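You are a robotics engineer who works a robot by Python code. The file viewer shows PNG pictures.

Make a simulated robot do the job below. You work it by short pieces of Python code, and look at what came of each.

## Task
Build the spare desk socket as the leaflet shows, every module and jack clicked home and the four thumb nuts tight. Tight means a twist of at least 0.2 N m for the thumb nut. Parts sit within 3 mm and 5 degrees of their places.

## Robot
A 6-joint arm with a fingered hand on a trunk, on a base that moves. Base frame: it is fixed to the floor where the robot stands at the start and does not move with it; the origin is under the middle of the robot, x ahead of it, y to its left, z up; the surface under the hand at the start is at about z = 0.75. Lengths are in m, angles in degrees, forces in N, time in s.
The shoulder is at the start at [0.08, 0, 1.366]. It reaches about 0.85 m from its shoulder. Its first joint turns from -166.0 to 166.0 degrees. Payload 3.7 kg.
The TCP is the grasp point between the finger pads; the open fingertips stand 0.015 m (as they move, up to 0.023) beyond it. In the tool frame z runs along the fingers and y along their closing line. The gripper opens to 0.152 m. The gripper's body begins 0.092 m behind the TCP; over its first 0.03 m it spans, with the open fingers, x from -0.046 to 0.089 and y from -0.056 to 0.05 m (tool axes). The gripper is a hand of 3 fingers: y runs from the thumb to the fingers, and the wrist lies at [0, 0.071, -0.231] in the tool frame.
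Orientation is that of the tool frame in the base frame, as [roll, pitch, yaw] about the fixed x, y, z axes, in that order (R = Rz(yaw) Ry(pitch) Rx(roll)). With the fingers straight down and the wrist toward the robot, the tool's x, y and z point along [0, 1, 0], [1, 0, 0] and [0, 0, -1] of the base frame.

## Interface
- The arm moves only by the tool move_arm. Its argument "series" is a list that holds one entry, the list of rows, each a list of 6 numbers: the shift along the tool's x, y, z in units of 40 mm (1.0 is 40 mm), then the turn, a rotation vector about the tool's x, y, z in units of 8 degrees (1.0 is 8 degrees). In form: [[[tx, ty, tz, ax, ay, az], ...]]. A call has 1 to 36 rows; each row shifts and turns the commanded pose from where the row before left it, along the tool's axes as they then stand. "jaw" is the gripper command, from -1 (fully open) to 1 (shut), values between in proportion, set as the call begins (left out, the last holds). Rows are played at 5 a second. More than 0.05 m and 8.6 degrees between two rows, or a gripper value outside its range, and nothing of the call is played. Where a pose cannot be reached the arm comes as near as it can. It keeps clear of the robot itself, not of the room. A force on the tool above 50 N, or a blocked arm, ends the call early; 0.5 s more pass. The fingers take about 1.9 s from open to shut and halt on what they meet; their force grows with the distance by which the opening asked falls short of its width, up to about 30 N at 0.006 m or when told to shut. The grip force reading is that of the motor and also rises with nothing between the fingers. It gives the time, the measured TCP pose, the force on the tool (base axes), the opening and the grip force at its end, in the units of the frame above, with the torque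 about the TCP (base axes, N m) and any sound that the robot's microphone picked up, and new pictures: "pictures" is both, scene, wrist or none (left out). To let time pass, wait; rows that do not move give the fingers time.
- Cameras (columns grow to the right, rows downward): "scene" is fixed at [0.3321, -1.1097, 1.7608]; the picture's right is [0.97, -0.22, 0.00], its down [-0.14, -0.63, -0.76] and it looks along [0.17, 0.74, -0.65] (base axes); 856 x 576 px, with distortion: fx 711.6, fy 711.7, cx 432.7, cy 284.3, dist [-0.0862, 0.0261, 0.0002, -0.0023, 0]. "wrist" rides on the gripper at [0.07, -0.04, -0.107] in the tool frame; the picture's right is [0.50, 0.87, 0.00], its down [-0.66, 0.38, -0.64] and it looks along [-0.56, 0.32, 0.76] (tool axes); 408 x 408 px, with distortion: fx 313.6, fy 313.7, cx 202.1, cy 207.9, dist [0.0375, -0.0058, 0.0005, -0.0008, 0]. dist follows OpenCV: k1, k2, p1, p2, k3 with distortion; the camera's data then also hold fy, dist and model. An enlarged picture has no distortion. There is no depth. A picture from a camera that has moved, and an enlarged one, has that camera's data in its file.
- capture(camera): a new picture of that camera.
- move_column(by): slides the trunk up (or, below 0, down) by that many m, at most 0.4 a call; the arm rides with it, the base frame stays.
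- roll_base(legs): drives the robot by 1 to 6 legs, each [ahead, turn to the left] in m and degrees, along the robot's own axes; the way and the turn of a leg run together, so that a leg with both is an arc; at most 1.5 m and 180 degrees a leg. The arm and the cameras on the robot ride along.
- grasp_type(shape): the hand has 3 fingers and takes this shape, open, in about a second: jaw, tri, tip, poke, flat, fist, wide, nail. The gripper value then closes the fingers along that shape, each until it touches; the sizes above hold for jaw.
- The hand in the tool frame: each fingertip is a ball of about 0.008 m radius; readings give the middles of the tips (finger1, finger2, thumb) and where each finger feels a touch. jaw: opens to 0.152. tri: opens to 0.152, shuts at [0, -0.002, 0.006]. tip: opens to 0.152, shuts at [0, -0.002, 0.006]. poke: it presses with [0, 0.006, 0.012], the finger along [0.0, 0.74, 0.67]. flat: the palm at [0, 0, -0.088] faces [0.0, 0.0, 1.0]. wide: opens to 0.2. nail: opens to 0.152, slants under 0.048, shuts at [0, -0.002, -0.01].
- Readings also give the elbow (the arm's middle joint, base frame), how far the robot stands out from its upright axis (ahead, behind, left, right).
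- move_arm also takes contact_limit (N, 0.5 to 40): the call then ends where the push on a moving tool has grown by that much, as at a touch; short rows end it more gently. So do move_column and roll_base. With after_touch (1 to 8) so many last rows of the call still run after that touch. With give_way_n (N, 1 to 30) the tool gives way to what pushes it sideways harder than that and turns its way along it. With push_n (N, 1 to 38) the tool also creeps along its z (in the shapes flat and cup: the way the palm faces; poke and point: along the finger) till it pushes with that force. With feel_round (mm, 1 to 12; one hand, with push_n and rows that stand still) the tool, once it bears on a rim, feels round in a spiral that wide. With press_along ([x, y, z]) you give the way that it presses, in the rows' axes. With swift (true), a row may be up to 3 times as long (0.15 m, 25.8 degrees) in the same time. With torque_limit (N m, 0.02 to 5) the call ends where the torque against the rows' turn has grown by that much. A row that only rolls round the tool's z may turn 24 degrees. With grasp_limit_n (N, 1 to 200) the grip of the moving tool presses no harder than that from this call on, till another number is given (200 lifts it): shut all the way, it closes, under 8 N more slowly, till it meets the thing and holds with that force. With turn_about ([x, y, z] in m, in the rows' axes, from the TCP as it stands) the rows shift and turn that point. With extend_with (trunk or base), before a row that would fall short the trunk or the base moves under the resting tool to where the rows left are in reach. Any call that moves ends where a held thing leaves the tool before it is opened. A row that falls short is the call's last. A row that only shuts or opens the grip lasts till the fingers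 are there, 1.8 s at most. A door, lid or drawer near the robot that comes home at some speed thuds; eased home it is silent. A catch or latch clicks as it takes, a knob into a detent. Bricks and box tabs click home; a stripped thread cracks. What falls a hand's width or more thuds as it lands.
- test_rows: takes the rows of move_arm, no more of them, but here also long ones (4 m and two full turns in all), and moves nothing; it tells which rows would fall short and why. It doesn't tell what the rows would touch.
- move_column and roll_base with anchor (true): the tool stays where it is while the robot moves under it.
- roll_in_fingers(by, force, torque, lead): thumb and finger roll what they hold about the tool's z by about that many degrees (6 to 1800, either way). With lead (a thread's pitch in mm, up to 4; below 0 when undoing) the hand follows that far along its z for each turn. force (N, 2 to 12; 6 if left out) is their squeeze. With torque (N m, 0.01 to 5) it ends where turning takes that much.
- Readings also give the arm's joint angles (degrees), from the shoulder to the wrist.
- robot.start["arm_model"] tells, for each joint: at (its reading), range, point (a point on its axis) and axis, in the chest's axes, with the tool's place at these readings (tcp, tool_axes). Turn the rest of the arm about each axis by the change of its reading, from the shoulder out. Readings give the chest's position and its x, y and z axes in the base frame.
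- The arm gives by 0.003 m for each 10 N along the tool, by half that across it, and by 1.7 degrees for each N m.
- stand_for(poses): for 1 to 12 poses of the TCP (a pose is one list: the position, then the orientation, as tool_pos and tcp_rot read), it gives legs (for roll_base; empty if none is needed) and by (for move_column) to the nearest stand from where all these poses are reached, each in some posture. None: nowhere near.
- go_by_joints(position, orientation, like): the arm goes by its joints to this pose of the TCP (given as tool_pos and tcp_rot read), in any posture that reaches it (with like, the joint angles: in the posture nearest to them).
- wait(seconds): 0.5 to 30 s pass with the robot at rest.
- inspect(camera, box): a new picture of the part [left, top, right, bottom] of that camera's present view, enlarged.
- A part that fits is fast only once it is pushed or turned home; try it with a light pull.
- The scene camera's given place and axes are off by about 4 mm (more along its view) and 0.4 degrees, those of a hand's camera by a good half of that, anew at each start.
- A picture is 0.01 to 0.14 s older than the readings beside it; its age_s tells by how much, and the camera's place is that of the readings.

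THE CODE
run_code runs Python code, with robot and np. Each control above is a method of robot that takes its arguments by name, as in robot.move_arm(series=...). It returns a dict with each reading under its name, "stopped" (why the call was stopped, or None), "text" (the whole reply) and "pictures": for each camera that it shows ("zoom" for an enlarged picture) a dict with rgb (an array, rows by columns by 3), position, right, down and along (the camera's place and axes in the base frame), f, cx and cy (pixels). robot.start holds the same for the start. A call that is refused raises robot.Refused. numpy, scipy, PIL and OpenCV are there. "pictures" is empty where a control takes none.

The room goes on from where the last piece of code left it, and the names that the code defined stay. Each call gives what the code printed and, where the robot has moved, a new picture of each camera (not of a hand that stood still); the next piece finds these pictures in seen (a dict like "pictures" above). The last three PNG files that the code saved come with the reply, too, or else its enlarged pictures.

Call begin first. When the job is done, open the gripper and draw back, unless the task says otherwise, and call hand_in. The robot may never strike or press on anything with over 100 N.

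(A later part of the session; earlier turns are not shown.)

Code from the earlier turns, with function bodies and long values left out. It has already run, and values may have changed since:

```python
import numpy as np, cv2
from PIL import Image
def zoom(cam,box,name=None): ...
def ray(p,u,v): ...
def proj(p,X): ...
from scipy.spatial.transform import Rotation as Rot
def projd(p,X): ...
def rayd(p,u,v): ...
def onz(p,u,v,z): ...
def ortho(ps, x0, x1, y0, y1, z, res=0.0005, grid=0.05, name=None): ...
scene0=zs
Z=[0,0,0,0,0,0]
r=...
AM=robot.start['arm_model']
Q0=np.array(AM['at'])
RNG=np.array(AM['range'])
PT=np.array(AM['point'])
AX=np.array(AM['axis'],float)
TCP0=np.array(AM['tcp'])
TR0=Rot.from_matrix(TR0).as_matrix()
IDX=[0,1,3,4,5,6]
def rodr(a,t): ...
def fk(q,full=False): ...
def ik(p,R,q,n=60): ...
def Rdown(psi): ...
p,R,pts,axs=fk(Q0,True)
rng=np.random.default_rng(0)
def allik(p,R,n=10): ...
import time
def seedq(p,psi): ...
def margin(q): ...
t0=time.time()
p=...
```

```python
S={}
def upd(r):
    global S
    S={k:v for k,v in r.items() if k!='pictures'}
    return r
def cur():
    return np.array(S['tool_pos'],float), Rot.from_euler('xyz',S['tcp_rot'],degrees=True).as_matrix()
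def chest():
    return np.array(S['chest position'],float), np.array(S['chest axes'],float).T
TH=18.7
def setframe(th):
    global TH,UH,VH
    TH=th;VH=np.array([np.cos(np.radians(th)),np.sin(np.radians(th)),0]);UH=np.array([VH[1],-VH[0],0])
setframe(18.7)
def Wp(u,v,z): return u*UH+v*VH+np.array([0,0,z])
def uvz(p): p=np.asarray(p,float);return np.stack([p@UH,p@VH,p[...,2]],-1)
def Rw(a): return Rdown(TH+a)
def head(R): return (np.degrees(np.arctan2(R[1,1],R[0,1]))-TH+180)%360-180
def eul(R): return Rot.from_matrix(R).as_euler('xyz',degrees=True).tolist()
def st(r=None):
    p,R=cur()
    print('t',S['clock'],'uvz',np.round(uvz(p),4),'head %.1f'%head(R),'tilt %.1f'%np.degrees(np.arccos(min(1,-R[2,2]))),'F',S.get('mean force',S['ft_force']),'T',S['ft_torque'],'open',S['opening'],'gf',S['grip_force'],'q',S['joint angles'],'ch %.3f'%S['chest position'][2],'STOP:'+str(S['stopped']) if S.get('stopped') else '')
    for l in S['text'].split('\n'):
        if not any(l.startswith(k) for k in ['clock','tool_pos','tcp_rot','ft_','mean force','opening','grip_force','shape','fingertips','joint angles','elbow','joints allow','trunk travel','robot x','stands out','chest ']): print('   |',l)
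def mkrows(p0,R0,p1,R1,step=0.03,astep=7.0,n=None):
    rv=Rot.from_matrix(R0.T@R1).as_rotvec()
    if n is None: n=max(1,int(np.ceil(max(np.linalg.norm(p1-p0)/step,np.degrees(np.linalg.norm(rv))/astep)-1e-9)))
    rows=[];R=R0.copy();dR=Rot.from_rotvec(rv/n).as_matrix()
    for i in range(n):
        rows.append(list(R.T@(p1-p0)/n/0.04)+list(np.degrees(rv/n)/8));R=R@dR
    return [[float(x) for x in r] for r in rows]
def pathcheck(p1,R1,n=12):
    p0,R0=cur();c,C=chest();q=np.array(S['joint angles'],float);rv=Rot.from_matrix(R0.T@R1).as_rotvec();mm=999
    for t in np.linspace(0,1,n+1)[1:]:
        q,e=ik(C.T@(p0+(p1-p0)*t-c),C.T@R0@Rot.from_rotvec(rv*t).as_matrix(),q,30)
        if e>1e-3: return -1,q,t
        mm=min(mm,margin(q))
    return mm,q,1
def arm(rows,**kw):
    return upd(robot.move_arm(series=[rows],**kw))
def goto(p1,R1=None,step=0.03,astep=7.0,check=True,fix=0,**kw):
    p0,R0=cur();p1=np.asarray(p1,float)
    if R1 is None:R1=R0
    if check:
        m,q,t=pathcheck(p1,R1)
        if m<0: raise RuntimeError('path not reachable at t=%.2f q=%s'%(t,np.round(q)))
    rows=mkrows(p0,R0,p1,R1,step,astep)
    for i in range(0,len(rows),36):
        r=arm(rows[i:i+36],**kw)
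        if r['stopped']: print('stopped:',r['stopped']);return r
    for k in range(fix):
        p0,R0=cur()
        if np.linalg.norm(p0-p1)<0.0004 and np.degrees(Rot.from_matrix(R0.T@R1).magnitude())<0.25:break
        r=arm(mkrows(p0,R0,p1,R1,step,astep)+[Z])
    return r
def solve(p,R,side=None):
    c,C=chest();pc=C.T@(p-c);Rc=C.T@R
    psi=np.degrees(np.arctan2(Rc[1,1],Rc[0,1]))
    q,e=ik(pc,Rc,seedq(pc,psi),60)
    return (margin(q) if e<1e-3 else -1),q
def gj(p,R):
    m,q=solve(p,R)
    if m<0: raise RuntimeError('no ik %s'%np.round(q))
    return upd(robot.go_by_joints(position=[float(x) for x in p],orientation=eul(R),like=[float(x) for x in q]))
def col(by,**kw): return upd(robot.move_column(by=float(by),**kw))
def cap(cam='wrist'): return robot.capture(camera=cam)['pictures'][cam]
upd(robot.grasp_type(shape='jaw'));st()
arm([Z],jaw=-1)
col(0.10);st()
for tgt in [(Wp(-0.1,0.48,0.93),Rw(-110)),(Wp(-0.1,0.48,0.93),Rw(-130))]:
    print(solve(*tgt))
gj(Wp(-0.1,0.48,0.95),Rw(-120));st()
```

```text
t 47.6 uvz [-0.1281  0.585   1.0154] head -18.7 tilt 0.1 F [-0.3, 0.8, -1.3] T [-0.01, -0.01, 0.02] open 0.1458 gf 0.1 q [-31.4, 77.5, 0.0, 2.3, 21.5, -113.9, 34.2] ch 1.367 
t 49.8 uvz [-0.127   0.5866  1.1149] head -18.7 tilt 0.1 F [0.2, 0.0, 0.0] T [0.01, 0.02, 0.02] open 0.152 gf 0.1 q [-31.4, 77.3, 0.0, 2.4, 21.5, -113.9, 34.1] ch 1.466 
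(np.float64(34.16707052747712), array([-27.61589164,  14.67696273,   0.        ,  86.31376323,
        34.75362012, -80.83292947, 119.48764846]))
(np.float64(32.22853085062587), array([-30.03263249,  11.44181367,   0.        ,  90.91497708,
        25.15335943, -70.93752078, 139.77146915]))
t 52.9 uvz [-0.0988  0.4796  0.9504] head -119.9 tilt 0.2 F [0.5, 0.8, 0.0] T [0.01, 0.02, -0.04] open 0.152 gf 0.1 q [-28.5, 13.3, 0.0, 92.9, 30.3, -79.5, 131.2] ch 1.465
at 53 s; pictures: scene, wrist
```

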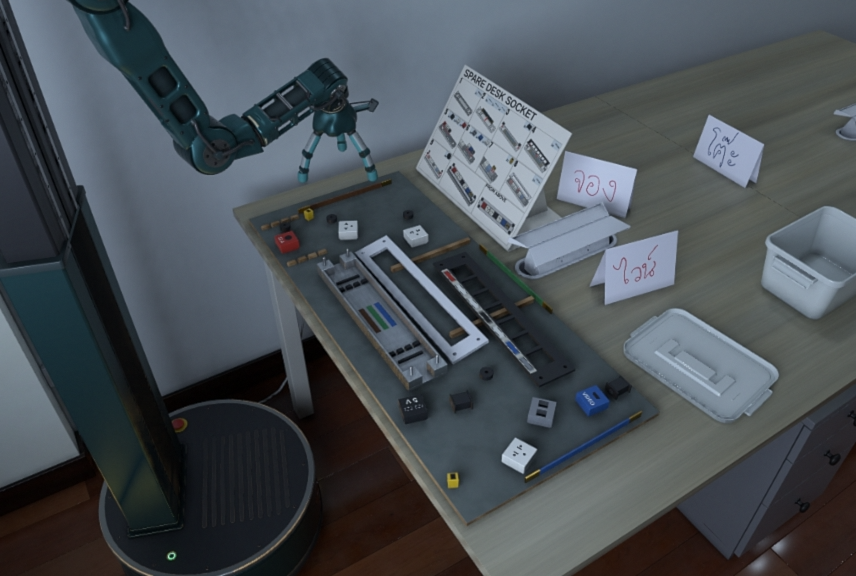

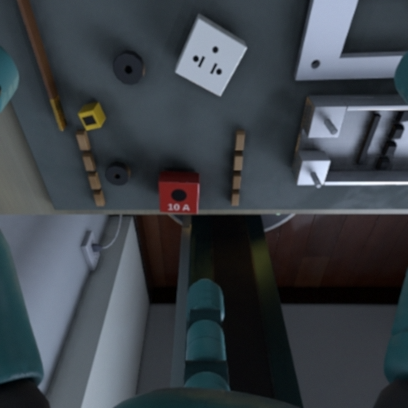

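```python
CAMP=np.array([0.07,-0.04,-0.107])
w=seen['wrist'];p,R=cur()
CAMR=R.T@np.array([w['right'],w['down'],w['along']]).T
print(R.T@(w['position']-p),CAMR)
def campose(target,dist,a,tilt):
    # hand heading a, tilted about the picture's right axis so that the camera looks more downward by tilt deg
    R=Rw(a)@Rot.from_rotvec(CAMR[:,0]*np.radians(tilt)).as_matrix()
    al=R@CAMR[:,2]
    return np.asarray(target)-al*dist-R@CAMP,R
for t in [-35,35]:
    p,R=campose(Wp(-0.1,0.48,0.76),0.33,-120,t);print(t,uvz(p),R@CAMR[:,2],solve(p,R))
t0=time.time();z=zoom('wrist',[0,0,136,136],'a.png');print(z['rgb'].shape,z['f'],time.time()-t0)
z=zoom('wrist',[280,80,408,208],'b.png')
print(S['elbow'])
```

```text
[ 0.06891393 -0.04051812 -0.10535921] [[ 0.49984732 -0.66482693 -0.55505454]
 [ 0.86610418  0.38201211  0.3224801 ]
 [-0.00242328 -0.64183738  0.76687901]]
-35 [-0.10067935  0.67126879  0.80439209] [-0.91457521 -0.31005733 -0.2599981 ] (-1, array([-24.00898812,  47.54116012,   0.        ,  22.        ,
        25.51702105, -73.66684451, 129.27281094]))
35 [-0.10107287  0.50370274  0.95491511] [-0.0806694  -0.02983911 -0.99638569] (np.float64(45.010488595426565), array([-32.49151306,  -4.08957803,   0.        , 101.9895114 ,
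        34.16308181, -41.77397562, 107.97274489]))
(408, 408, 3) 956.0 1.3770480155944824
[0.1821, 0.0526, 1.1412]
at 53 s; pictures: a.png, b.png
```

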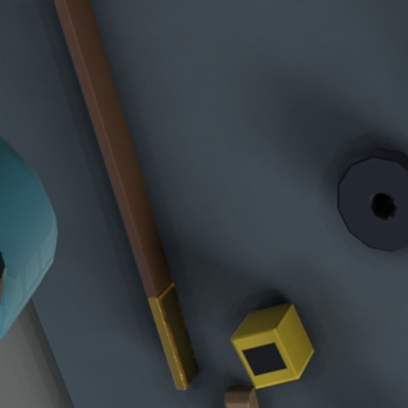

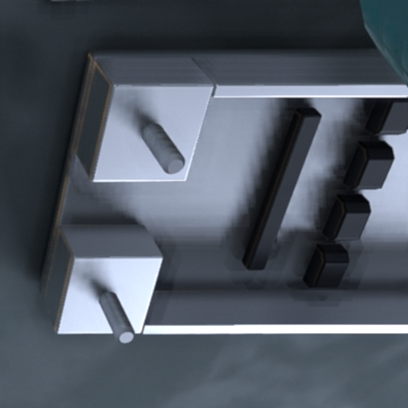

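```python
def wait(s=0.5): return upd(robot.wait(seconds=s))
def camrel(w):
    p,R=cur();c,C=chest();pf,Rf=fk(np.array(S['joint angles']))
    print('cam in tool',np.round(R.T@(w['position']-p),4),'rot',np.round(np.degrees(Rot.from_matrix((R.T@np.array([w['right'],w['down'],w['along']]).T)@CAMR.T).as_rotvec()),2),'fk-p',np.round(C@pf+c-p,4))
wait();st();camrel(cap())
views=[]
def view(tiles=2,name=None):
    wait();w=cap();p,R=cur()
    d={'w':w,'p':p,'R':R,'S':dict(S),'z':[]}
    if tiles:
        s=408/tiles
        for i in range(tiles):
            for j in range(tiles):
                d['z'].append(zoom('wrist',[max(0,j*s-4),max(0,i*s-4),min(408,(j+1)*s+4),min(408,(i+1)*s+4)]))
    views.append(d);camrel(w);return d
def orthoW(ps,u0,u1,v0,v1,z,res=0.0005,grid=0.05,name=None,gain=1.0):
    if isinstance(ps,dict): ps=[ps]
    us=np.arange(u0,u1,res);vs=np.arange(v1,v0,-res)
    V,U=np.meshgrid(vs,us,indexing='ij');P=U[...,None]*UH+V[...,None]*VH+np.array([0,0,z])
    out=np.zeros(U.shape+(3,),np.uint8)
    for p in ps:
        uv=projd(p,P).astype(np.float32);h,w=p['rgb'].shape[:2]
        m=(uv[...,0]>0.5)&(uv[...,0]<w-1.5)&(uv[...,1]>0.5)&(uv[...,1]<h-1.5)&(((P-p['position'])@p['along'])>0)
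        if not m.any():continue
        im=cv2.remap(np.ascontiguousarray(p['rgb']),uv[...,0],uv[...,1],cv2.INTER_CUBIC);out[m]=im[m]
    if gain!=1: out=(255*(out/255.)**(1/gain)).astype(np.uint8)
    if grid:
        o=out.copy()
        gv=np.arange(np.ceil(v0/grid)*grid,v1,grid);gu=np.arange(np.ceil(u0/grid)*grid,u1,grid)
        for x in gv: r=int(round((v1-x)/res)); cv2.line(o,(0,r),(o.shape[1],r),(255,255,0),1)
        for y in gu: c=int(round((y-u0)/res)); cv2.line(o,(c,0),(c,o.shape[0]),(255,255,0),1)
        out=cv2.addWeighted(o,0.2,out,0.8,0)
        for x in gv: r=int(round((v1-x)/res)); cv2.putText(out,'%.3f'%x,(2,r-2),0,0.4,(255,255,0),1)
        for y in gu: c=int(round((y-u0)/res)); cv2.putText(out,'%.3f'%y,(c+2,12),0,0.4,(255,255,0),1)
    if name: Image.fromarray(out).save(name)
    return out
goto(*campose(Wp(-0.1,0.50,0.76),0.34,-120,35));st()
d=view(3)
orthoW(d['z'],-0.3,0.12,0.30,0.72,0.755,res=0.0004,name='a.png',gain=1.3)
orthoW(scene0,-0.3,0.7,0.30,0.82,0.755,res=0.0007,name='b.png',gain=1.3);
```

```text
t 53.4 uvz [-0.0988  0.4798  0.9501] head -119.7 tilt 0.0 F [0.25, 0.38, 0.3] T [-0.03, -0.02, 0.01] open 0.152 gf 0.0 q [-28.5, 13.4, 0.0, 92.7, 30.2, -79.6, 131.1] ch 1.465 
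cam in tool [ 0.07   -0.0413 -0.1056] rot [ 0.13 -0.19  0.04] fk-p [ 0.0001  0.0004 -0.0005]
t 55.0 uvz [-0.1022  0.5248  0.9648] head -115.5 tilt 35.0 F [0.2, -0.3, -0.7] T [0.03, 0.03, -0.02] open 0.152 gf 0.1 q [-31.9, -0.7, 0.0, 100.5, 33.0, -43.5, 109.2] ch 1.465 
cam in tool [ 0.0698 -0.0398 -0.1057] rot [ 0.06 -0.12 -0.  ] fk-p [ 0.0002 -0.0006 -0.0002]
at 55 s; pictures: scene, wrist, a.png, b.png
```

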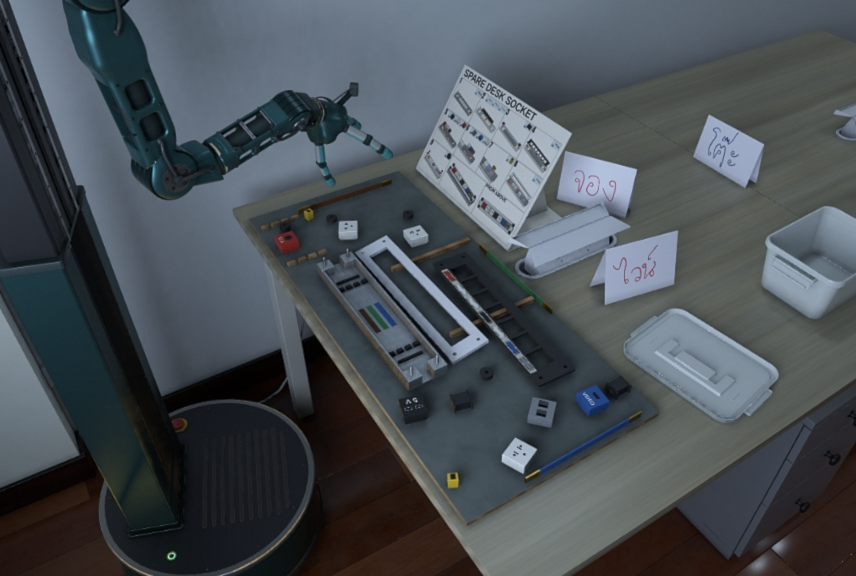

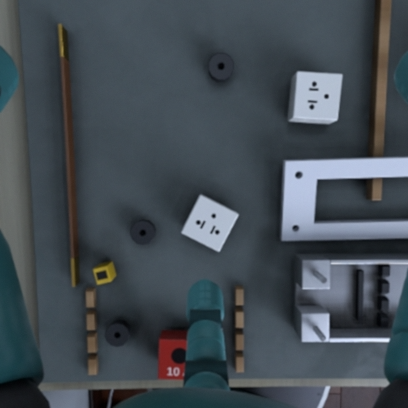

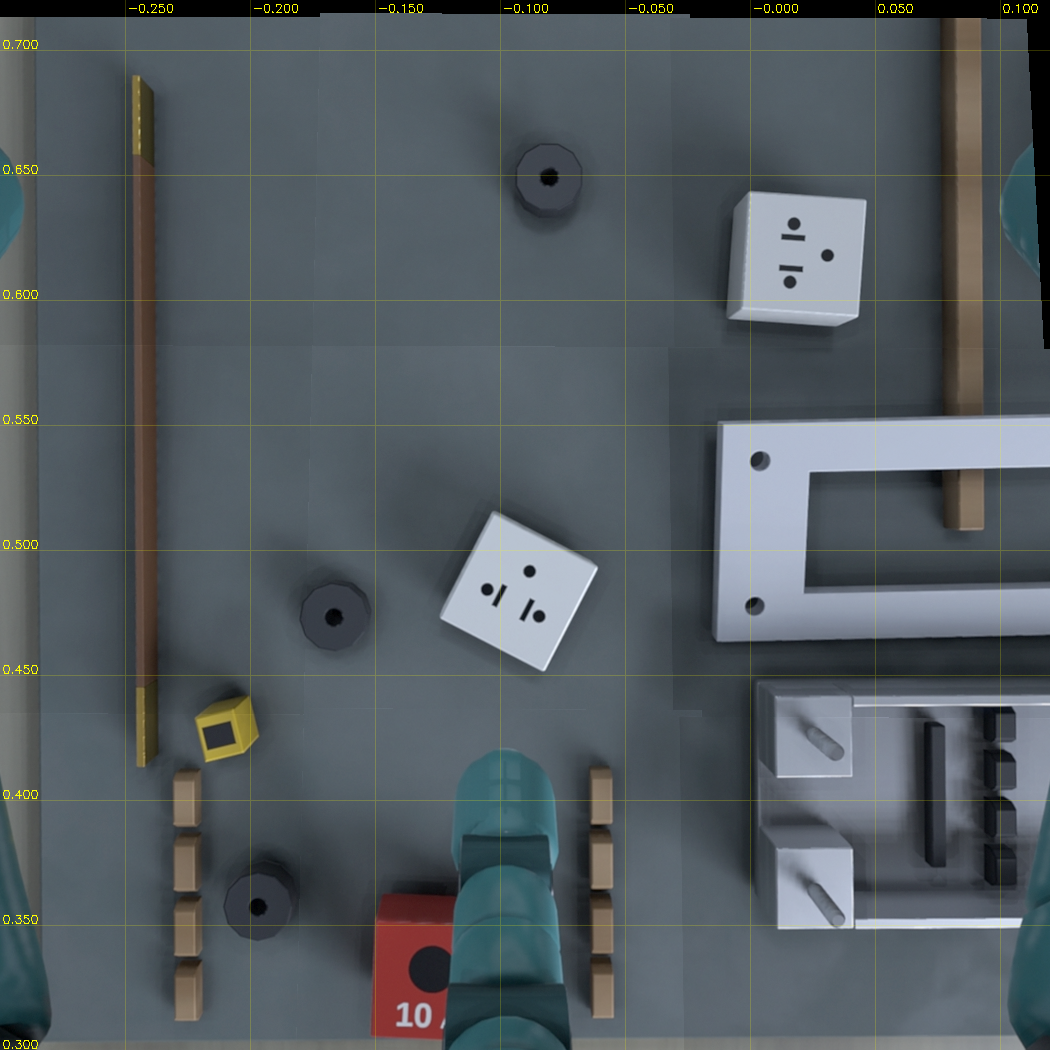

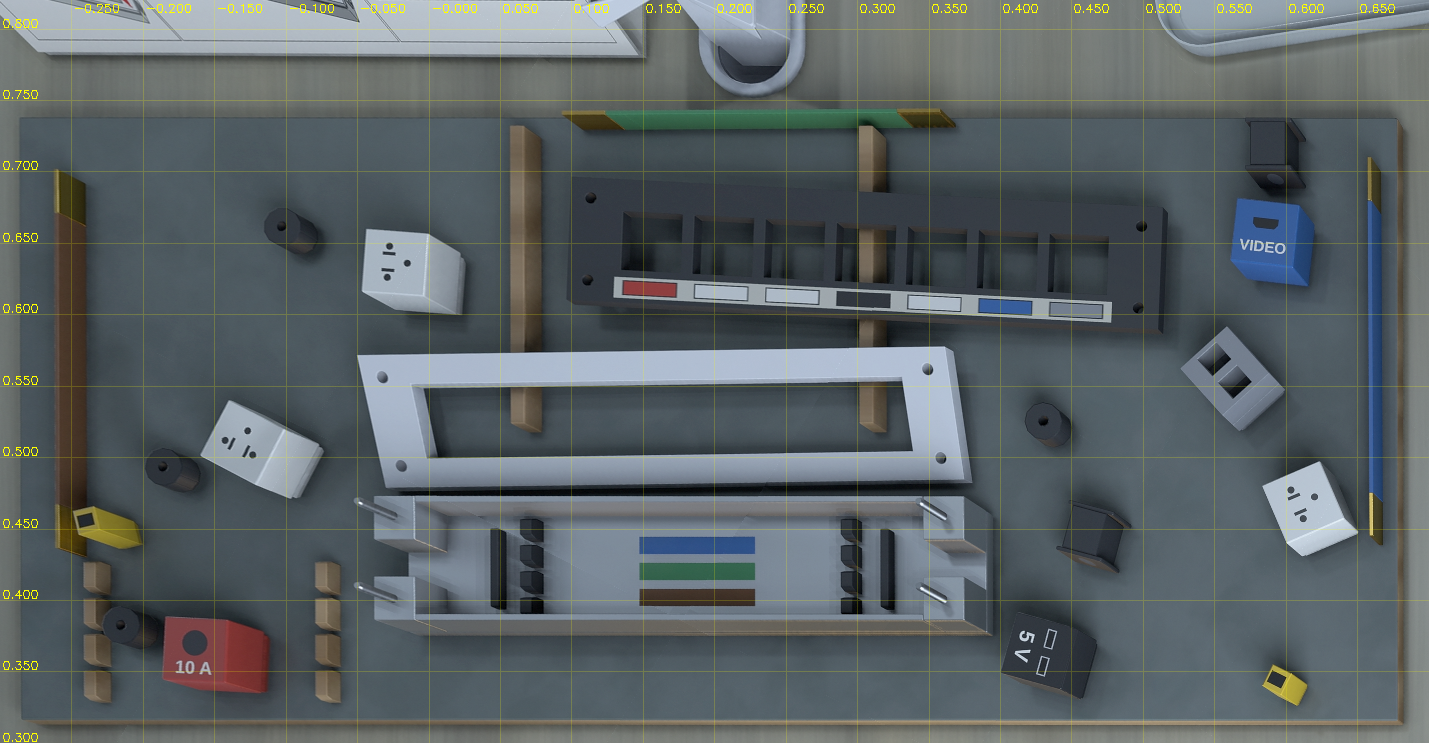

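```python
def zoomat(w,X,half=34):
    u,v=projd(w,X)
    u=np.clip(u,half,w['rgb'].shape[1]-half);v=np.clip(v,half,w['rgb'].shape[0]-half)
    return zoom('wrist',[u-half,v-half,u+half,v+half])
M1=Wp(-0.093,0.484,0.772);M2=Wp(0.02,0.617,0.772)
cal=[]
def calview():
    wait();w=cap();p,R=cur();camrel(w)
    d={'w':w,'p':p,'R':R,'S':dict(S),'z':[]}
    for M in (M1,M2):
        u,v=projd(w,M)
        if 20<u<388 and 20<v<388:
            dist=np.linalg.norm(w['position']-M)
            d['z'].append(zoomat(w,M,max(34,0.033/dist*313)))
        else: d['z'].append(None)
    cal.append(d)
calview()
def place_cam(target,dist,a,tilt,off=0):
    # target seen 'off' degrees above the picture's centre
    R=Rw(a)@Rot.from_rotvec(CAMR[:,0]*np.radians(tilt)).as_matrix()
    al=R@(CAMR[:,2]*np.cos(np.radians(off))-CAMR[:,1]*np.sin(np.radians(off)))
    return np.asarray(target)-al*dist-R@CAMP,R
for a,tilt,dist,off in [(-120,0,0.28,20),(-80,0,0.22,15),(-150,0,0.22,15),(-150,25,0.25,5),(-90,25,0.25,5),(-120,0,0.19,8)]:
    p,R=place_cam(M1,dist,a,tilt,off)
    print(a,tilt,np.round(uvz(p),3),pathcheck(p,R)[0])
    try: goto(p,R)
    except RuntimeError as e: print(e);continue
    calview()
def sheet(ims,name,n=4):
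    ims=[i if i is not None else np.zeros((408,408,3),np.uint8) for i in ims]
    while len(ims)%n: ims.append(np.zeros_like(ims[0]))
    Image.fromarray(np.vstack([np.hstack(ims[i:i+n]) for i in range(0,len(ims),n)])).save(name)
sheet([z['rgb'] for d in cal for z in d['z'] if z],'a.png')
st()
```

```text
cam in tool [ 0.0695 -0.0398 -0.1059] rot [ 0.06 -0.03 -0.04] fk-p [-0.     -0.0007 -0.0002]
-120 0 [-0.094  0.499  0.928] 39.99934935120244
cam in tool [ 0.0699 -0.0398 -0.1067] rot [-0.03 -0.23 -0.  ] fk-p [-0.0004  0.0005  0.0004]
-80 0 [-0.101  0.493  0.865] 30.992264240477127
cam in tool [ 0.07   -0.0398 -0.1048] rot [ 0.29 -0.25  0.08] fk-p [ 0.0006 -0.      0.0002]
-150 0 [-0.088  0.495  0.865] 15.376785129900782
cam in tool [ 0.0716 -0.0404 -0.1065] rot [ 0.21 -0.13 -0.19] fk-p [ 0.0006 -0.0002  0.0008]
-150 25 [-0.086  0.498  0.887] -1
path not reachable at t=0.92 q=[-41.   2.   0.  86. -14. -35. 172.]
-90 25 [-0.101  0.497  0.887] 22.53686818279877
cam in tool [ 0.0689 -0.0406 -0.106 ] rot [-0.06 -0.34 -0.08] fk-p [-0.0014  0.0004  0.0008]
-120 0 [-0.094  0.504  0.826] 45.04741728827521
cam in tool [ 0.0716 -0.0403 -0.1053] rot [ 0.02 -0.1   0.05] fk-p [ 0.0005 -0.0009 -0.0003]
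t 68.3 uvz [-0.0944  0.5009  0.8252] head -119.6 tilt 0.3 F [0.12, 0.08, -0.19] T [0.02, 0.0, 0.03] open 0.152 gf 0.1 q [-27.2, 20.5, 0.0, 54.3, 38.1, -54.5, 111.1] ch 1.466
at 68 s; pictures: scene, wrist, a.png
```

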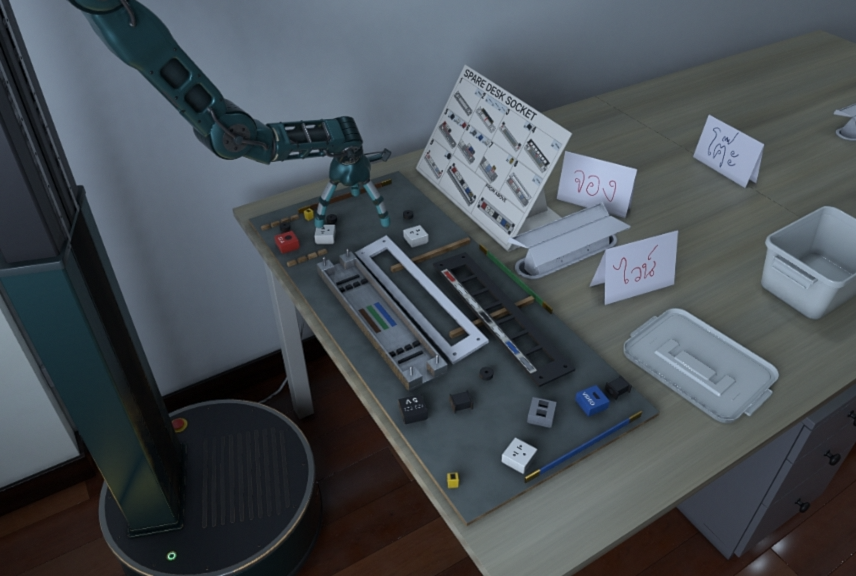

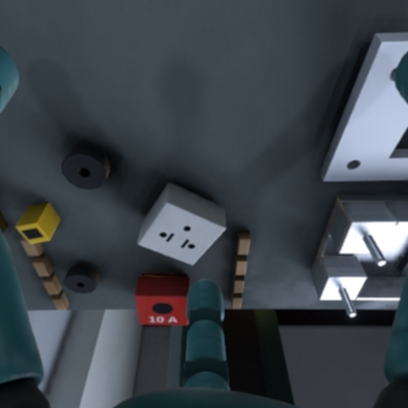

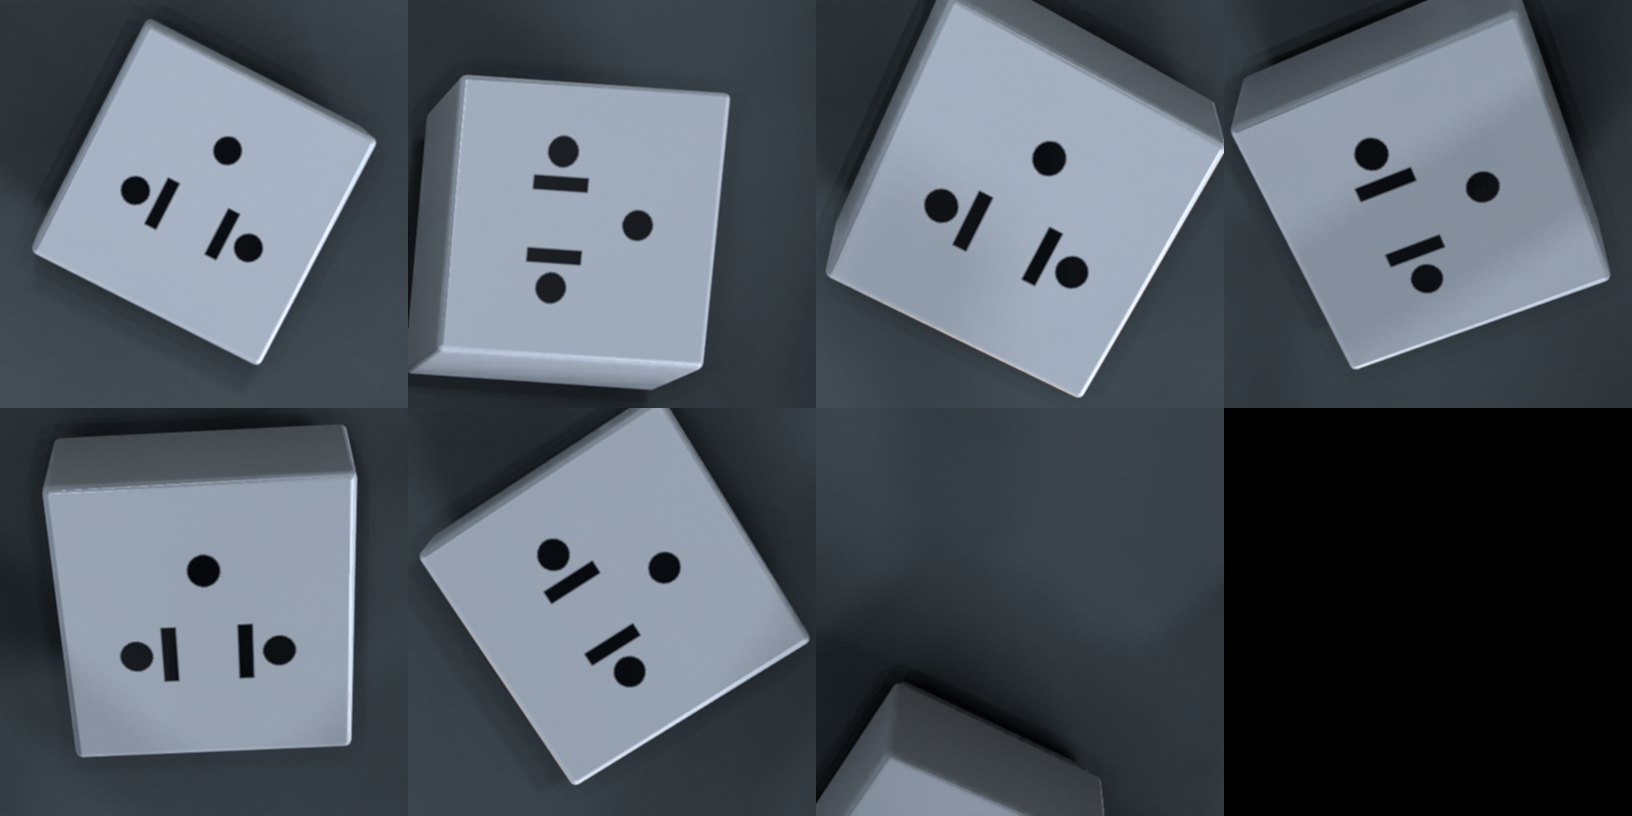

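```python
wlast=cap()
zsc=zoom('scene',[260,150,420,258],'b.png')
def dots(z):
    g=cv2.cvtColor(z['rgb'],cv2.COLOR_RGB2GRAY)
    m=(g<60).astype(np.uint8)
    n,lab,stt,cen=cv2.connectedComponentsWithStats(m)
    out=[]
    for i in range(1,n):
        x,y,w_,h,a=stt[i]
        if 150<a<2500 and x>0 and y>0 and x+w_<408 and y+h<408:
            pts=np.argwhere(lab==i);ev=np.linalg.eigvalsh(np.cov(pts.T))
            if ev[1]/ev[0]<3: out.append(cen[i])
    if len(out)!=3:return None
    P=np.array([onz(z,*c,0.785) for c in out])
    dd=[np.linalg.norm(P[(i+1)%3]-P[(i+2)%3]) for i in range(3)];e=int(np.argmax(dd))
    a,b=(e+1)%3,(e+2)%3
    if np.cross(P[a]-P[e],P[b]-P[e])[2]<0:a,b=b,a
    return np.array([out[e],out[a],out[b]])
def tri(obs):
    A=np.zeros((3,3));b=np.zeros(3)
    for p,(u,v) in obs:
        d=rayd(p,u,v);M=np.eye(3)-np.outer(d,d);A+=M;b+=M@p['position']
    X=np.linalg.solve(A,b)
    res=[np.linalg.norm(np.cross(X-p['position'],rayd(p,*c))) for p,c in obs]
    return X,np.round(np.array(res)*1000,2)
obs=[(d['z'][0],dots(d['z'][0])) for d in cal[:-1]]
for k in range(3):
    X,res=tri([(z,c[k]) for z,c in obs if c is not None]);print(uvz(X),res)
print(uvz(onz(wlast,187,228,X[2])))
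for d in cal:
    ft=np.array(d['S']['fingertips'])
    print(np.round(uvz(d['p']+ft@d['R'].T),3).tolist(),d['S']['joint angles'],d['S']['clock'])
p,R=cur();goto(p+[0,0,0.10]);st()
```

```text
[-0.08929599  0.49338282  0.77754461] [0.72 0.99 0.92 1.62 1.68]
[-0.10524857  0.48657819  0.77770157] [0.8  0.99 0.99 1.62 1.68]
[-0.08570626  0.47647199  0.77772937] [0.84 0.94 0.98 1.69 1.59]
[-0.10295796  0.43669069  0.77772937]
[[-0.029, 0.563, 0.984], [-0.103, 0.459, 0.911], [-0.175, 0.564, 0.983]] [-31.9, -0.6, 0.0, 100.4, 33.1, -43.6, 109.2] 56.0
[[-0.02, 0.54, 0.922], [-0.095, 0.414, 0.922], [-0.166, 0.541, 0.922]] [-27.2, 15.7, 0.0, 84.6, 31.5, -74.7, 127.2] 58.0
[[-0.073, 0.571, 0.858], [-0.048, 0.427, 0.859], [-0.185, 0.477, 0.858]] [-26.4, 26.0, 0.0, 54.2, 40.2, -84.2, 81.7] 60.0
[[-0.002, 0.494, 0.858], [-0.13, 0.422, 0.859], [-0.128, 0.568, 0.857]] [-30.6, 12.3, 0.0, 75.7, 15.0, -50.5, 156.6] 63.2
[[-0.058, 0.57, 0.901], [-0.065, 0.434, 0.847], [-0.185, 0.498, 0.899]] [-20.6, 7.6, 0.0, 79.3, 55.0, -71.8, 72.3] 66.1
[[-0.021, 0.543, 0.819], [-0.094, 0.416, 0.819], [-0.167, 0.542, 0.818]] [-27.2, 20.5, 0.0, 54.3, 38.1, -54.5, 111.1] 68.3
t 69.5 uvz [-0.0932  0.5004  0.9255] head -119.7 tilt 0.4 F [-0.5, -1.1, 0.1] T [0.03, -0.01, 0.0] open 0.152 gf 0.0 q [-27.1, 16.6, 0.0, 82.8, 31.4, -74.8, 126.5] ch 1.465
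at 69 s; pictures: scene, wrist, b.png
```

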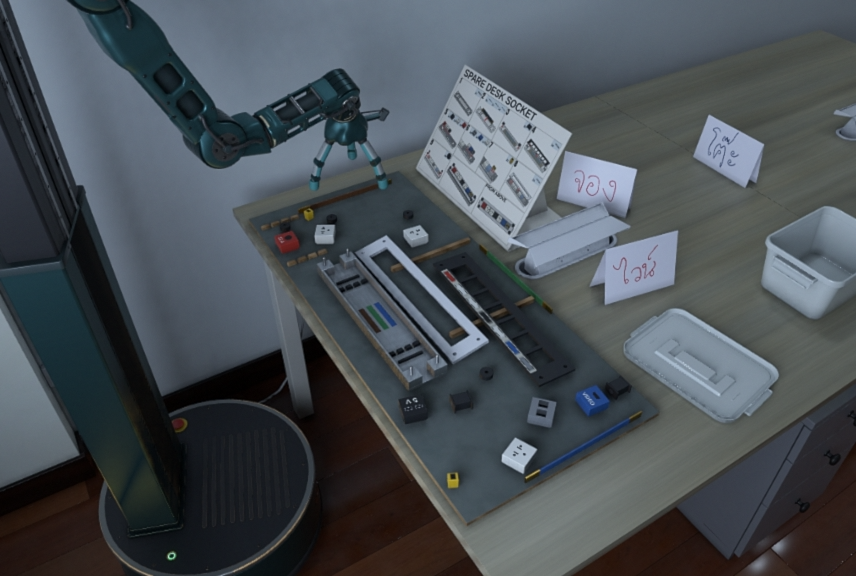

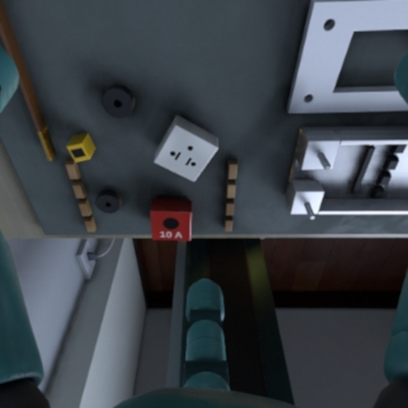

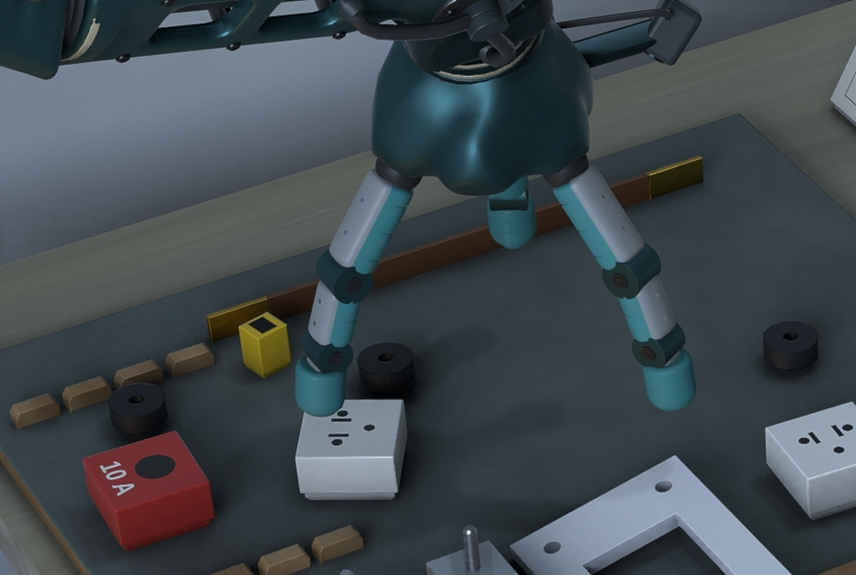

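```python
calA=cal[:-1]
M1=Wp(-0.103,0.437,0.778);M2=Wp(0.018,0.612,0.778)
cal=[]
calview()
for M,a,tilt,dist,off in [(M1,-120,0,0.19,5),(M1,-75,0,0.25,15),(M1,-140,0,0.25,20),(M2,-140,0,0.25,15),(M2,-140,20,0.27,-5),(M2,-140,20,0.27,20),(M2,-160,0,0.2,10)]:
    p,R=place_cam(M,dist,a,tilt,off)
    print(a,tilt,np.round(uvz(p),3),pathcheck(p,R)[0])
    if p[2]<0.83: print('low');continue
    try: goto(p,R)
    except RuntimeError as e: print(e);continue
    calview()
calB=cal
sheet([z['rgb'] for d in cal for z in d['z'] if z],'a.png')
st()
```

```text
cam in tool [ 0.07   -0.0402 -0.1059] rot [ 0.19 -0.23  0.05] fk-p [0.0009 0.0001 0.0004]
-120 0 [-0.104  0.465  0.827] 41.507402175156216
low
-75 0 [-0.121  0.454  0.898] 20.763888638928677
cam in tool [ 0.0702 -0.0397 -0.1079] rot [ 0.21 -0.18 -0.1 ] fk-p [ 0.0006 -0.0003  0.0008]
-140 0 [-0.102  0.442  0.906] 19.891301644364887
cam in tool [ 0.0698 -0.041  -0.1063] rot [ 0.1  -0.14  0.03] fk-p [ 0.0003  0.001  -0.0002]
-140 0 [0.026 0.636 0.898] -1
path not reachable at t=1.00 q=[-14.  50.   0.  13.  43. -42. 108.]
-140 20 [0.043 0.682 0.895] 22.155546431607174
cam in tool [ 0.071  -0.0406 -0.1064] rot [ 0.02 -0.08 -0.12] fk-p [ 0.0005 -0.0007  0.0001]
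-140 20 [0.004 0.575 0.92 ] 31.359068175906152
cam in tool [ 0.0696 -0.0408 -0.1054] rot [-0.   -0.08 -0.02] fk-p [ 0.0003 -0.0001 -0.0001]
-160 0 [0.03  0.627 0.844] -1
path not reachable at t=0.92 q=[-16.  47.   0.   9.  41. -22. 121.]
t 80.4 uvz [0.0048 0.575  0.9218] head -138.4 tilt 20.0 F [-0.15, -0.29, 0.12] T [0.01, 0.01, 0.01] open 0.152 gf 0.1 q [-18.9, 12.7, 0.0, 81.8, 26.4, -47.8, 124.1] ch 1.466
at 80 s; pictures: scene, wrist, a.png
```

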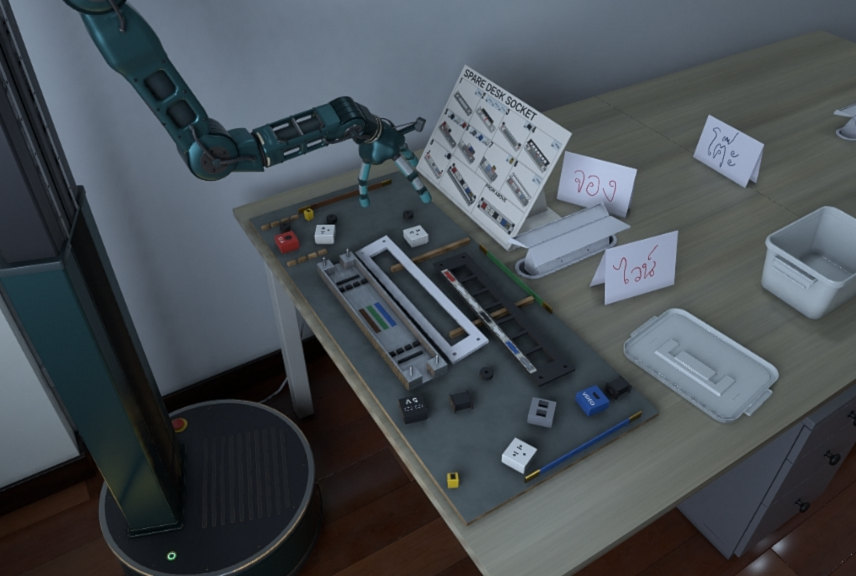

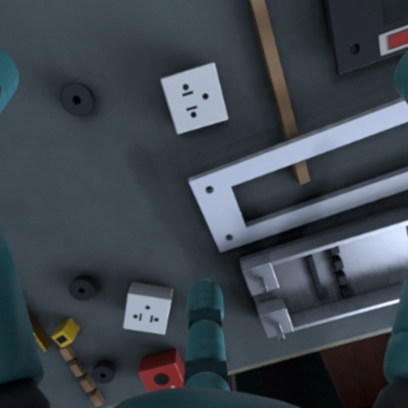

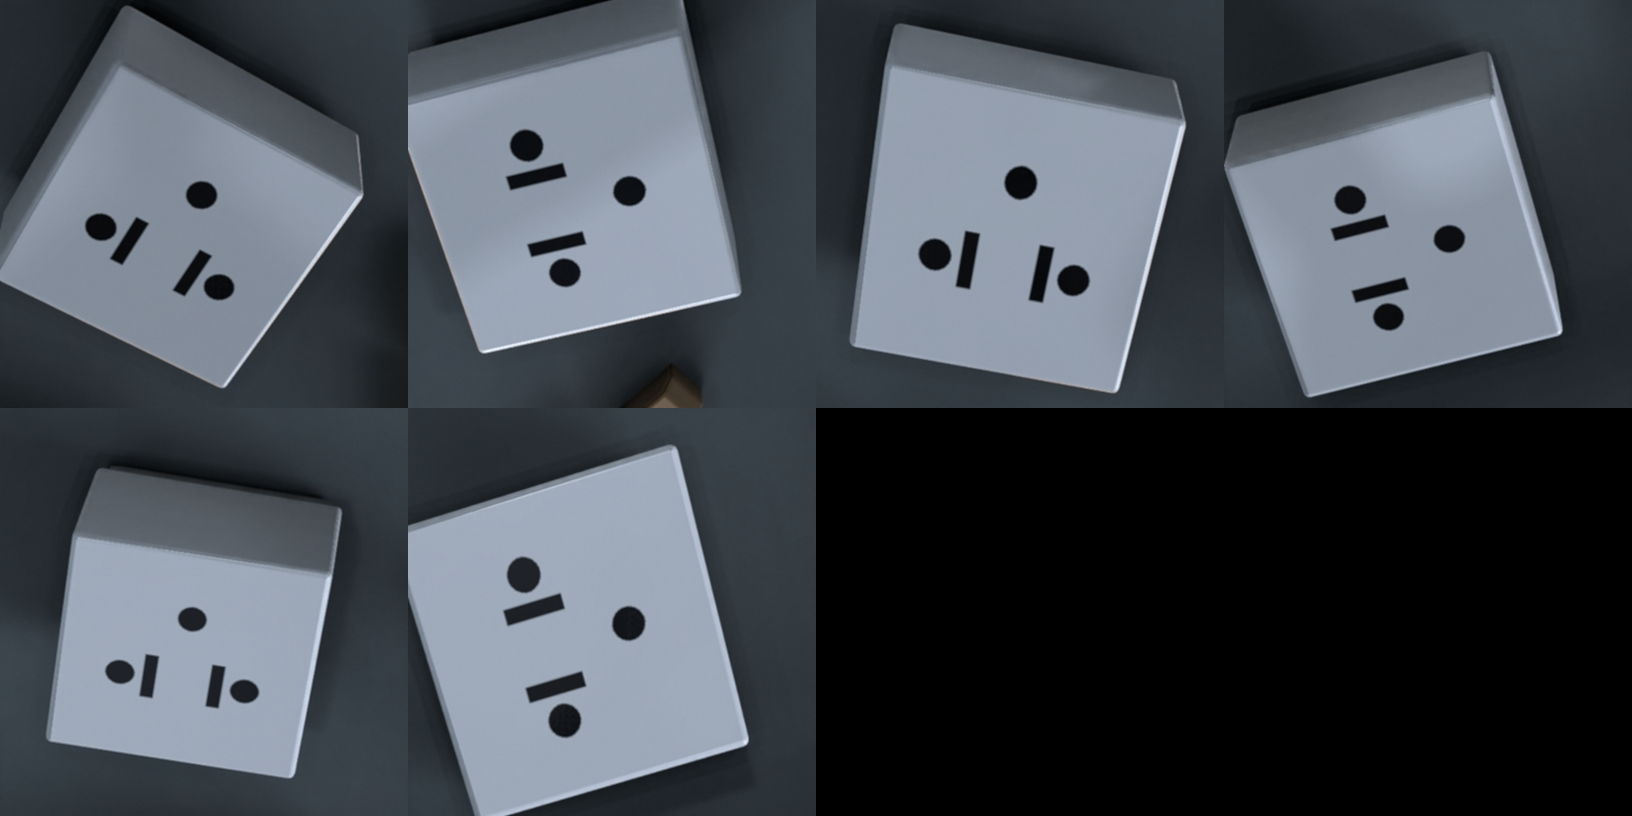

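```python
from scipy.optimize import least_squares
CALX=np.zeros(6)
def fixcam(p,x=None):
    x=CALX if x is None else x
    C=np.array([p['right'],p['down'],p['along']]).T
    U_,_,Vt=np.linalg.svd(C);C=U_@Vt
    C2=C@Rot.from_rotvec(x[3:]).as_matrix()
    q=dict(p);q['position']=p['position']+C@x[:3];q['right'],q['down'],q['along']=C2.T
    return q
OBS=[]
for grp,cl in enumerate((calA,calB)):
    for d in cl:
        for k,z in enumerate(d['z']):
            if z is None: continue
            c=dots(z)
            if c is None: print('no dots');continue
            oid=2 if k==1 else grp
            OBS.append((oid,z,c,d))
def resid(x,prior=True,use=None):
    r=[]
    for oid,z,c,d in OBS:
        zz=fixcam(z if use is None else use(z,d),x[:6]);X=x[6+9*oid:15+9*oid].reshape(3,3)
        dist=np.linalg.norm(X[0]-zz['position'])
        r+=list(((proj(zz,X)-c)/zz['f']*dist*1000).ravel())
    r=np.array(r)/0.3
    if prior: r=np.r_[r,x[:3]/0.0025,x[3:6]/np.radians(0.25)]
    return r
x0=np.zeros(33)
for oid in range(3):
    o=[o for o in OBS if o[0]==oid][0]
    x0[6+9*oid:15+9*oid]=np.array([onz(o[1],*c,0.778) for c in o[2]]).ravel()
sol=least_squares(resid,x0,x_scale=1e-3)
print(sol.x[:3]*1000,np.degrees(sol.x[3:6]));print(uvz(sol.x[6:].reshape(-1,3)))
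print(np.round(resid(sol.x,False).reshape(-1,6)*0.3,2))
print('sd',np.sqrt(np.diag(np.linalg.inv(sol.jac.T@sol.jac)))[:9]*1000)
```

```text
[-2.40390746  5.58635651  0.44883427] [0.39333935 0.29382945 0.10655457]
[[-0.09010083  0.49138588  0.78454849]
 [-0.10569715  0.48472289  0.78461436]
 [-0.08658722  0.47483514  0.78461132]
 [-0.10346015  0.43951443  0.78704737]
 [-0.11925583  0.43368828  0.78667323]
 [-0.10096698  0.42291946  0.78695173]
 [ 0.0178839   0.60632563  0.7876875 ]
 [ 0.00573586  0.61783351  0.78770314]
 [ 0.00422953  0.5966575   0.78760932]]
[[ 0.24  0.04  0.08  0.13  0.3   0.17]
 [-0.07 -0.16 -0.1  -0.17 -0.07 -0.16]
 [-0.34 -0.31 -0.29 -0.32 -0.34 -0.34]
 [ 0.37  0.23  0.45  0.22  0.39  0.22]
 [ 0.12  0.01  0.12 -0.02  0.   -0.03]
 [-0.51  0.05 -0.5   0.07 -0.48  0.06]
 [ 0.62  0.04  0.6   0.02  0.6   0.05]
 [-0.12 -0.07 -0.11 -0.15 -0.09 -0.15]
 [-0.35  0.14 -0.27  0.14 -0.37  0.12]
 [-0.31 -0.03 -0.25 -0.02 -0.29 -0.04]
 [-0.11 -0.06 -0.11 -0.01 -0.03  0.01]
 [ 0.42  0.15  0.4   0.14  0.41  0.16]]
sd [0.36766077 0.60219856 0.37566685 1.94030572 1.38769168 0.82244474
 0.22677671 0.20110479 0.76305815]
at 80 s; pictures: none, as the robot has not moved
```

```python
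CAMR0=np.array([[0.5,0.8660,0],[-0.6634,0.3830,-0.6428],[-0.5567,0.3214,0.7660]]).T
U_,_,Vt=np.linalg.svd(CAMR0);CAMR0=U_@Vt
def frompose(z,p,R):
    q=dict(z);q['position']=p+R@CAMP;q['right'],q['down'],q['along']=(R@CAMR0).T;return q
def use_tool(z,d): return frompose(z,d['p'],d['R'])
def fkpose(Sx):
    c=np.array(Sx['chest position']);C=np.array(Sx['chest axes']).T;pf,Rf=fk(np.array(Sx['joint angles']));return C@pf+c,C@Rf
def use_fk(z,d): return frompose(z,*fkpose(d['S']))
def use_mix(z,d):
    a=use_tool(z,d);b=use_fk(z,d);q=dict(z)
    for k in ['position','right','down','along']: q[k]=(a[k]+b[k]+z[k])/3
    return q
for nm,use in [('cam',None),('tool',use_tool),('fk',use_fk),('mix',use_mix)]:
    s=least_squares(resid,x0,x_scale=1e-3,kwargs=dict(use=use))
    print(nm,np.round(s.x[:3]*1000,2),np.round(np.degrees(s.x[3:6]),2),'rms',np.sqrt(np.mean((resid(s.x,False,use)*0.3)**2)),np.round(s.x[8::9],4))
for oid,z,c,d in OBS:
    a=use_tool(z,d);b=use_fk(z,d)
    C=lambda z:np.array([z['right'],z['down'],z['along']]).T
    print(np.round((z['position']-d['w']['position'])*1000,2),np.round((a['position']-z['position'])*1000,2),np.round((b['position']-z['position'])*1000,2),np.round(np.degrees(Rot.from_matrix(C(a)@C(z).T).as_rotvec()),2),np.round(np.degrees(Rot.from_matrix(C(b)@C(z).T).as_rotvec()),2),d['S']['chest position'])
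```

```text
cam [-2.4   5.59  0.45] [0.39 0.29 0.11] rms 0.2573683606010906 [0.7845 0.787  0.7877]
tool [-3.85  3.6   4.1 ] [ 0.09  0.38 -0.03] rms 0.3107217458002996 [0.7895 0.7859 0.7855]
fk [-2.53  2.89  3.55] [0.11 0.13 0.09] rms 0.2258155151093312 [0.7866 0.7853 0.785 ]
mix [-2.94  4.01  2.7 ] [0.2  0.27 0.06] rms 0.16547441588619727 [0.7869 0.7861 0.7861]
[0. 0. 0.] [-0.18 -0.17  1.19] [-0.39 -0.67  1.04] [0.05 0.1  0.02] [-0.03  0.02  0.01] [0.0004, 0.0001, 1.4651]
[0. 0. 0.] [-0.18 -0.17  1.19] [-0.39 -0.67  1.04] [0.05 0.1  0.02] [-0.03  0.02  0.01] [0.0004, 0.0001, 1.4651]
[0. 0. 0.] [0.15 0.18 0.32] [-0.09  0.76  0.65] [ 0.1  -0.12  0.  ] [ 0.05 -0.06 -0.01] [0.0003, 0.0006, 1.4659]
[0. 0. 0.] [-0.12  0.15  2.21] [ 0.54 -0.16  2.53] [-0.12 -0.2   0.08] [-0.01 -0.21  0.  ] [0.0002, 0.0006, 1.4659]
[0. 0. 0.] [-1.46  0.81  0.49] [-1.    0.7   1.46] [-0.09  0.09 -0.18] [-0.06 -0.03 -0.04] [-0.0, 0.0005, 1.4659]
[0. 0. 0.] [ 0.92 -0.6   1.23] [-0.42 -0.02  2.  ] [ 0.22 -0.13 -0.06] [ 0.15 -0.07  0.04] [0.0001, 0.0005, 1.4659]
[0. 0. 0.] [-0.04 -0.18  1.12] [ 0.78 -0.38  1.66] [-0.12 -0.08  0.05] [ 0.03 -0.14  0.07] [0.0009, 0.0003, 1.4654]
[0. 0. 0.] [-0.35  0.14 -0.85] [ 0.46 -0.43 -0.  ] [-0.08 -0.11 -0.1 ] [ 0.05  0.01 -0.08] [0.001, 0.0005, 1.4654]
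[0. 0. 0.] [-0.34 -0.96  0.69] [0.1  0.25 0.4 ] [-0.02 -0.    0.03] [-0.1   0.07  0.07] [0.0008, 0.0004, 1.4654]
[0. 0. 0.] [-1.3   0.03  0.13] [-0.94 -0.65  0.3 ] [ 0.11  0.01 -0.08] [ 0.1  -0.06 -0.09] [0.0005, 0.0, 1.4657]
[0. 0. 0.] [-0.6  -0.87  1.53] [-0.37 -0.94  1.44] [ 0.1  -0.    0.02] [ 0.08 -0.03  0.02] [0.0003, 0.0, 1.4657]
[0. 0. 0.] [-0.6  -0.87  1.53] [-0.37 -0.94  1.44] [ 0.1  -0.    0.02] [ 0.08 -0.03  0.02] [0.0003, 0.0, 1.4657]
at 80 s; pictures: none, as the robot has not moved
```

```python
s=least_squares(resid,x0,x_scale=1e-3,kwargs=dict(use=use_mix));CALX=s.x[:6].copy()
def meanR(Rs): return Rot.from_matrix(np.array(Rs)).mean().as_matrix()
class Look:
    def __init__(s,dowait=True):
        if dowait: wait()
        w=cap();p,R=cur();pf,Rf=fkpose(S)
        Cw=np.array([w['right'],w['down'],w['along']]).T;Rc=Cw@CAMR0.T
        s.R=meanR([R,Rf,Rc]);pc=w['position']-Rc@CAMP
        s.p=(p+pf+pc)/3;s.S=dict(S);s.raw=w
        s.w=s.fix(w);s.zs=[]
    def fix(s,z): return fixcam(frompose(z,s.p,s.R))
    def box(s,box,name=None):
        z=s.fix(zoom('wrist',box,name));s.zs.append(z);return z
    def at(s,X,size=0.03,name=None):
        u,v=projd(s.w,X);half=min(204,max(34,size/2/np.linalg.norm(X-s.w['position'])*313))
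        u=np.clip(u,half,408-half);v=np.clip(v,half,408-half)
        return s.box([u-half,v-half,u+half,v+half],name)
    def region(s,u0,u1,v0,v1,z,res):
        # zoom tiles that cover a level rectangle
        U,V=np.meshgrid(np.linspace(u0,u1,40),np.linspace(v0,v1,40));P=U[...,None]*UH+V[...,None]*VH+np.array([0,0,z])
        P=P.reshape(-1,3);uv=projd(s.w,P);m=(uv>0).all(1)&(uv<408).all(1)&((P-s.w['position'])@s.w['along']>0.02);uv=uv[m]
        dist=np.median((P[m]-s.w['position'])@s.w['along'])
        t=float(np.clip(408*res/dist*313,68,408));out=[]
        lo=np.maximum(uv.min(0)-2,0);hi=np.minimum(uv.max(0)+2,408)
        n=np.maximum(1,np.ceil((hi-lo-4)/(t-4))).astype(int)
        cs=[np.linspace(lo[k]+t/2,hi[k]-t/2,n[k]) if n[k]>1 else [(lo[k]+hi[k])/2] for k in range(2)]
        for cu in cs[0]:
            for cv in cs[1]:
                cu_=np.clip(cu,t/2,408-t/2);cv_=np.clip(cv,t/2,408-t/2)
                if (np.abs(uv-[cu_,cv_]).max(1)<t/2).any(): out.append(s.box([cu_-t/2,cv_-t/2,cu_+t/2,cv_+t/2]))
        return out
    def ortho(s,u0,u1,v0,v1,z,res=0.0002,name='a.png',grid=0.01,gain=1.4,new=True):
        if new: s.region(u0,u1,v0,v1,z,res)
        return orthoW([s.w]+s.zs,u0,u1,v0,v1,z,res,grid,name,gain)
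p,R=place_cam(Wp(0.10,0.41,0.78),0.27,-135,30,5);print(uvz(p),pathcheck(p,R))
goto(p,R);LT1=Look();LT1.ortho(-0.01,0.25,0.34,0.48,0.765,0.0002,'a.png');
p,R=place_cam(Wp(0.30,0.41,0.78),0.27,-160,30,5);print(uvz(p),pathcheck(p,R))
goto(p,R);LT2=Look();LT2.ortho(0.16,0.42,0.34,0.48,0.765,0.0002,'b.png');st()
```

```text
[0.10088592 0.41690178 0.91604799] (np.float64(40.65967218146049), array([  8.92847798, -14.99838769,   0.        , 106.34032782,
        53.19273933, -59.26798633,  82.08638801]), 1)
[0.30371973 0.41588073 0.91604799] (np.float64(41.002362163423086), array([ 32.00284011,   0.12425326,   0.        ,  91.75282332,
        52.165997  , -58.06390866,  83.95261929]), 1)
t 85.4 uvz [0.3055 0.4152 0.9156] head -156.0 tilt 30.1 F [0.15, 0.39, 0.22] T [-0.05, 0.03, 0.0] open 0.152 gf 0.0 q [32.4, 0.3, 0.0, 91.5, 52.6, -58.4, 83.2] ch 1.466
at 85 s; pictures: scene, wrist, a.png, b.png
```

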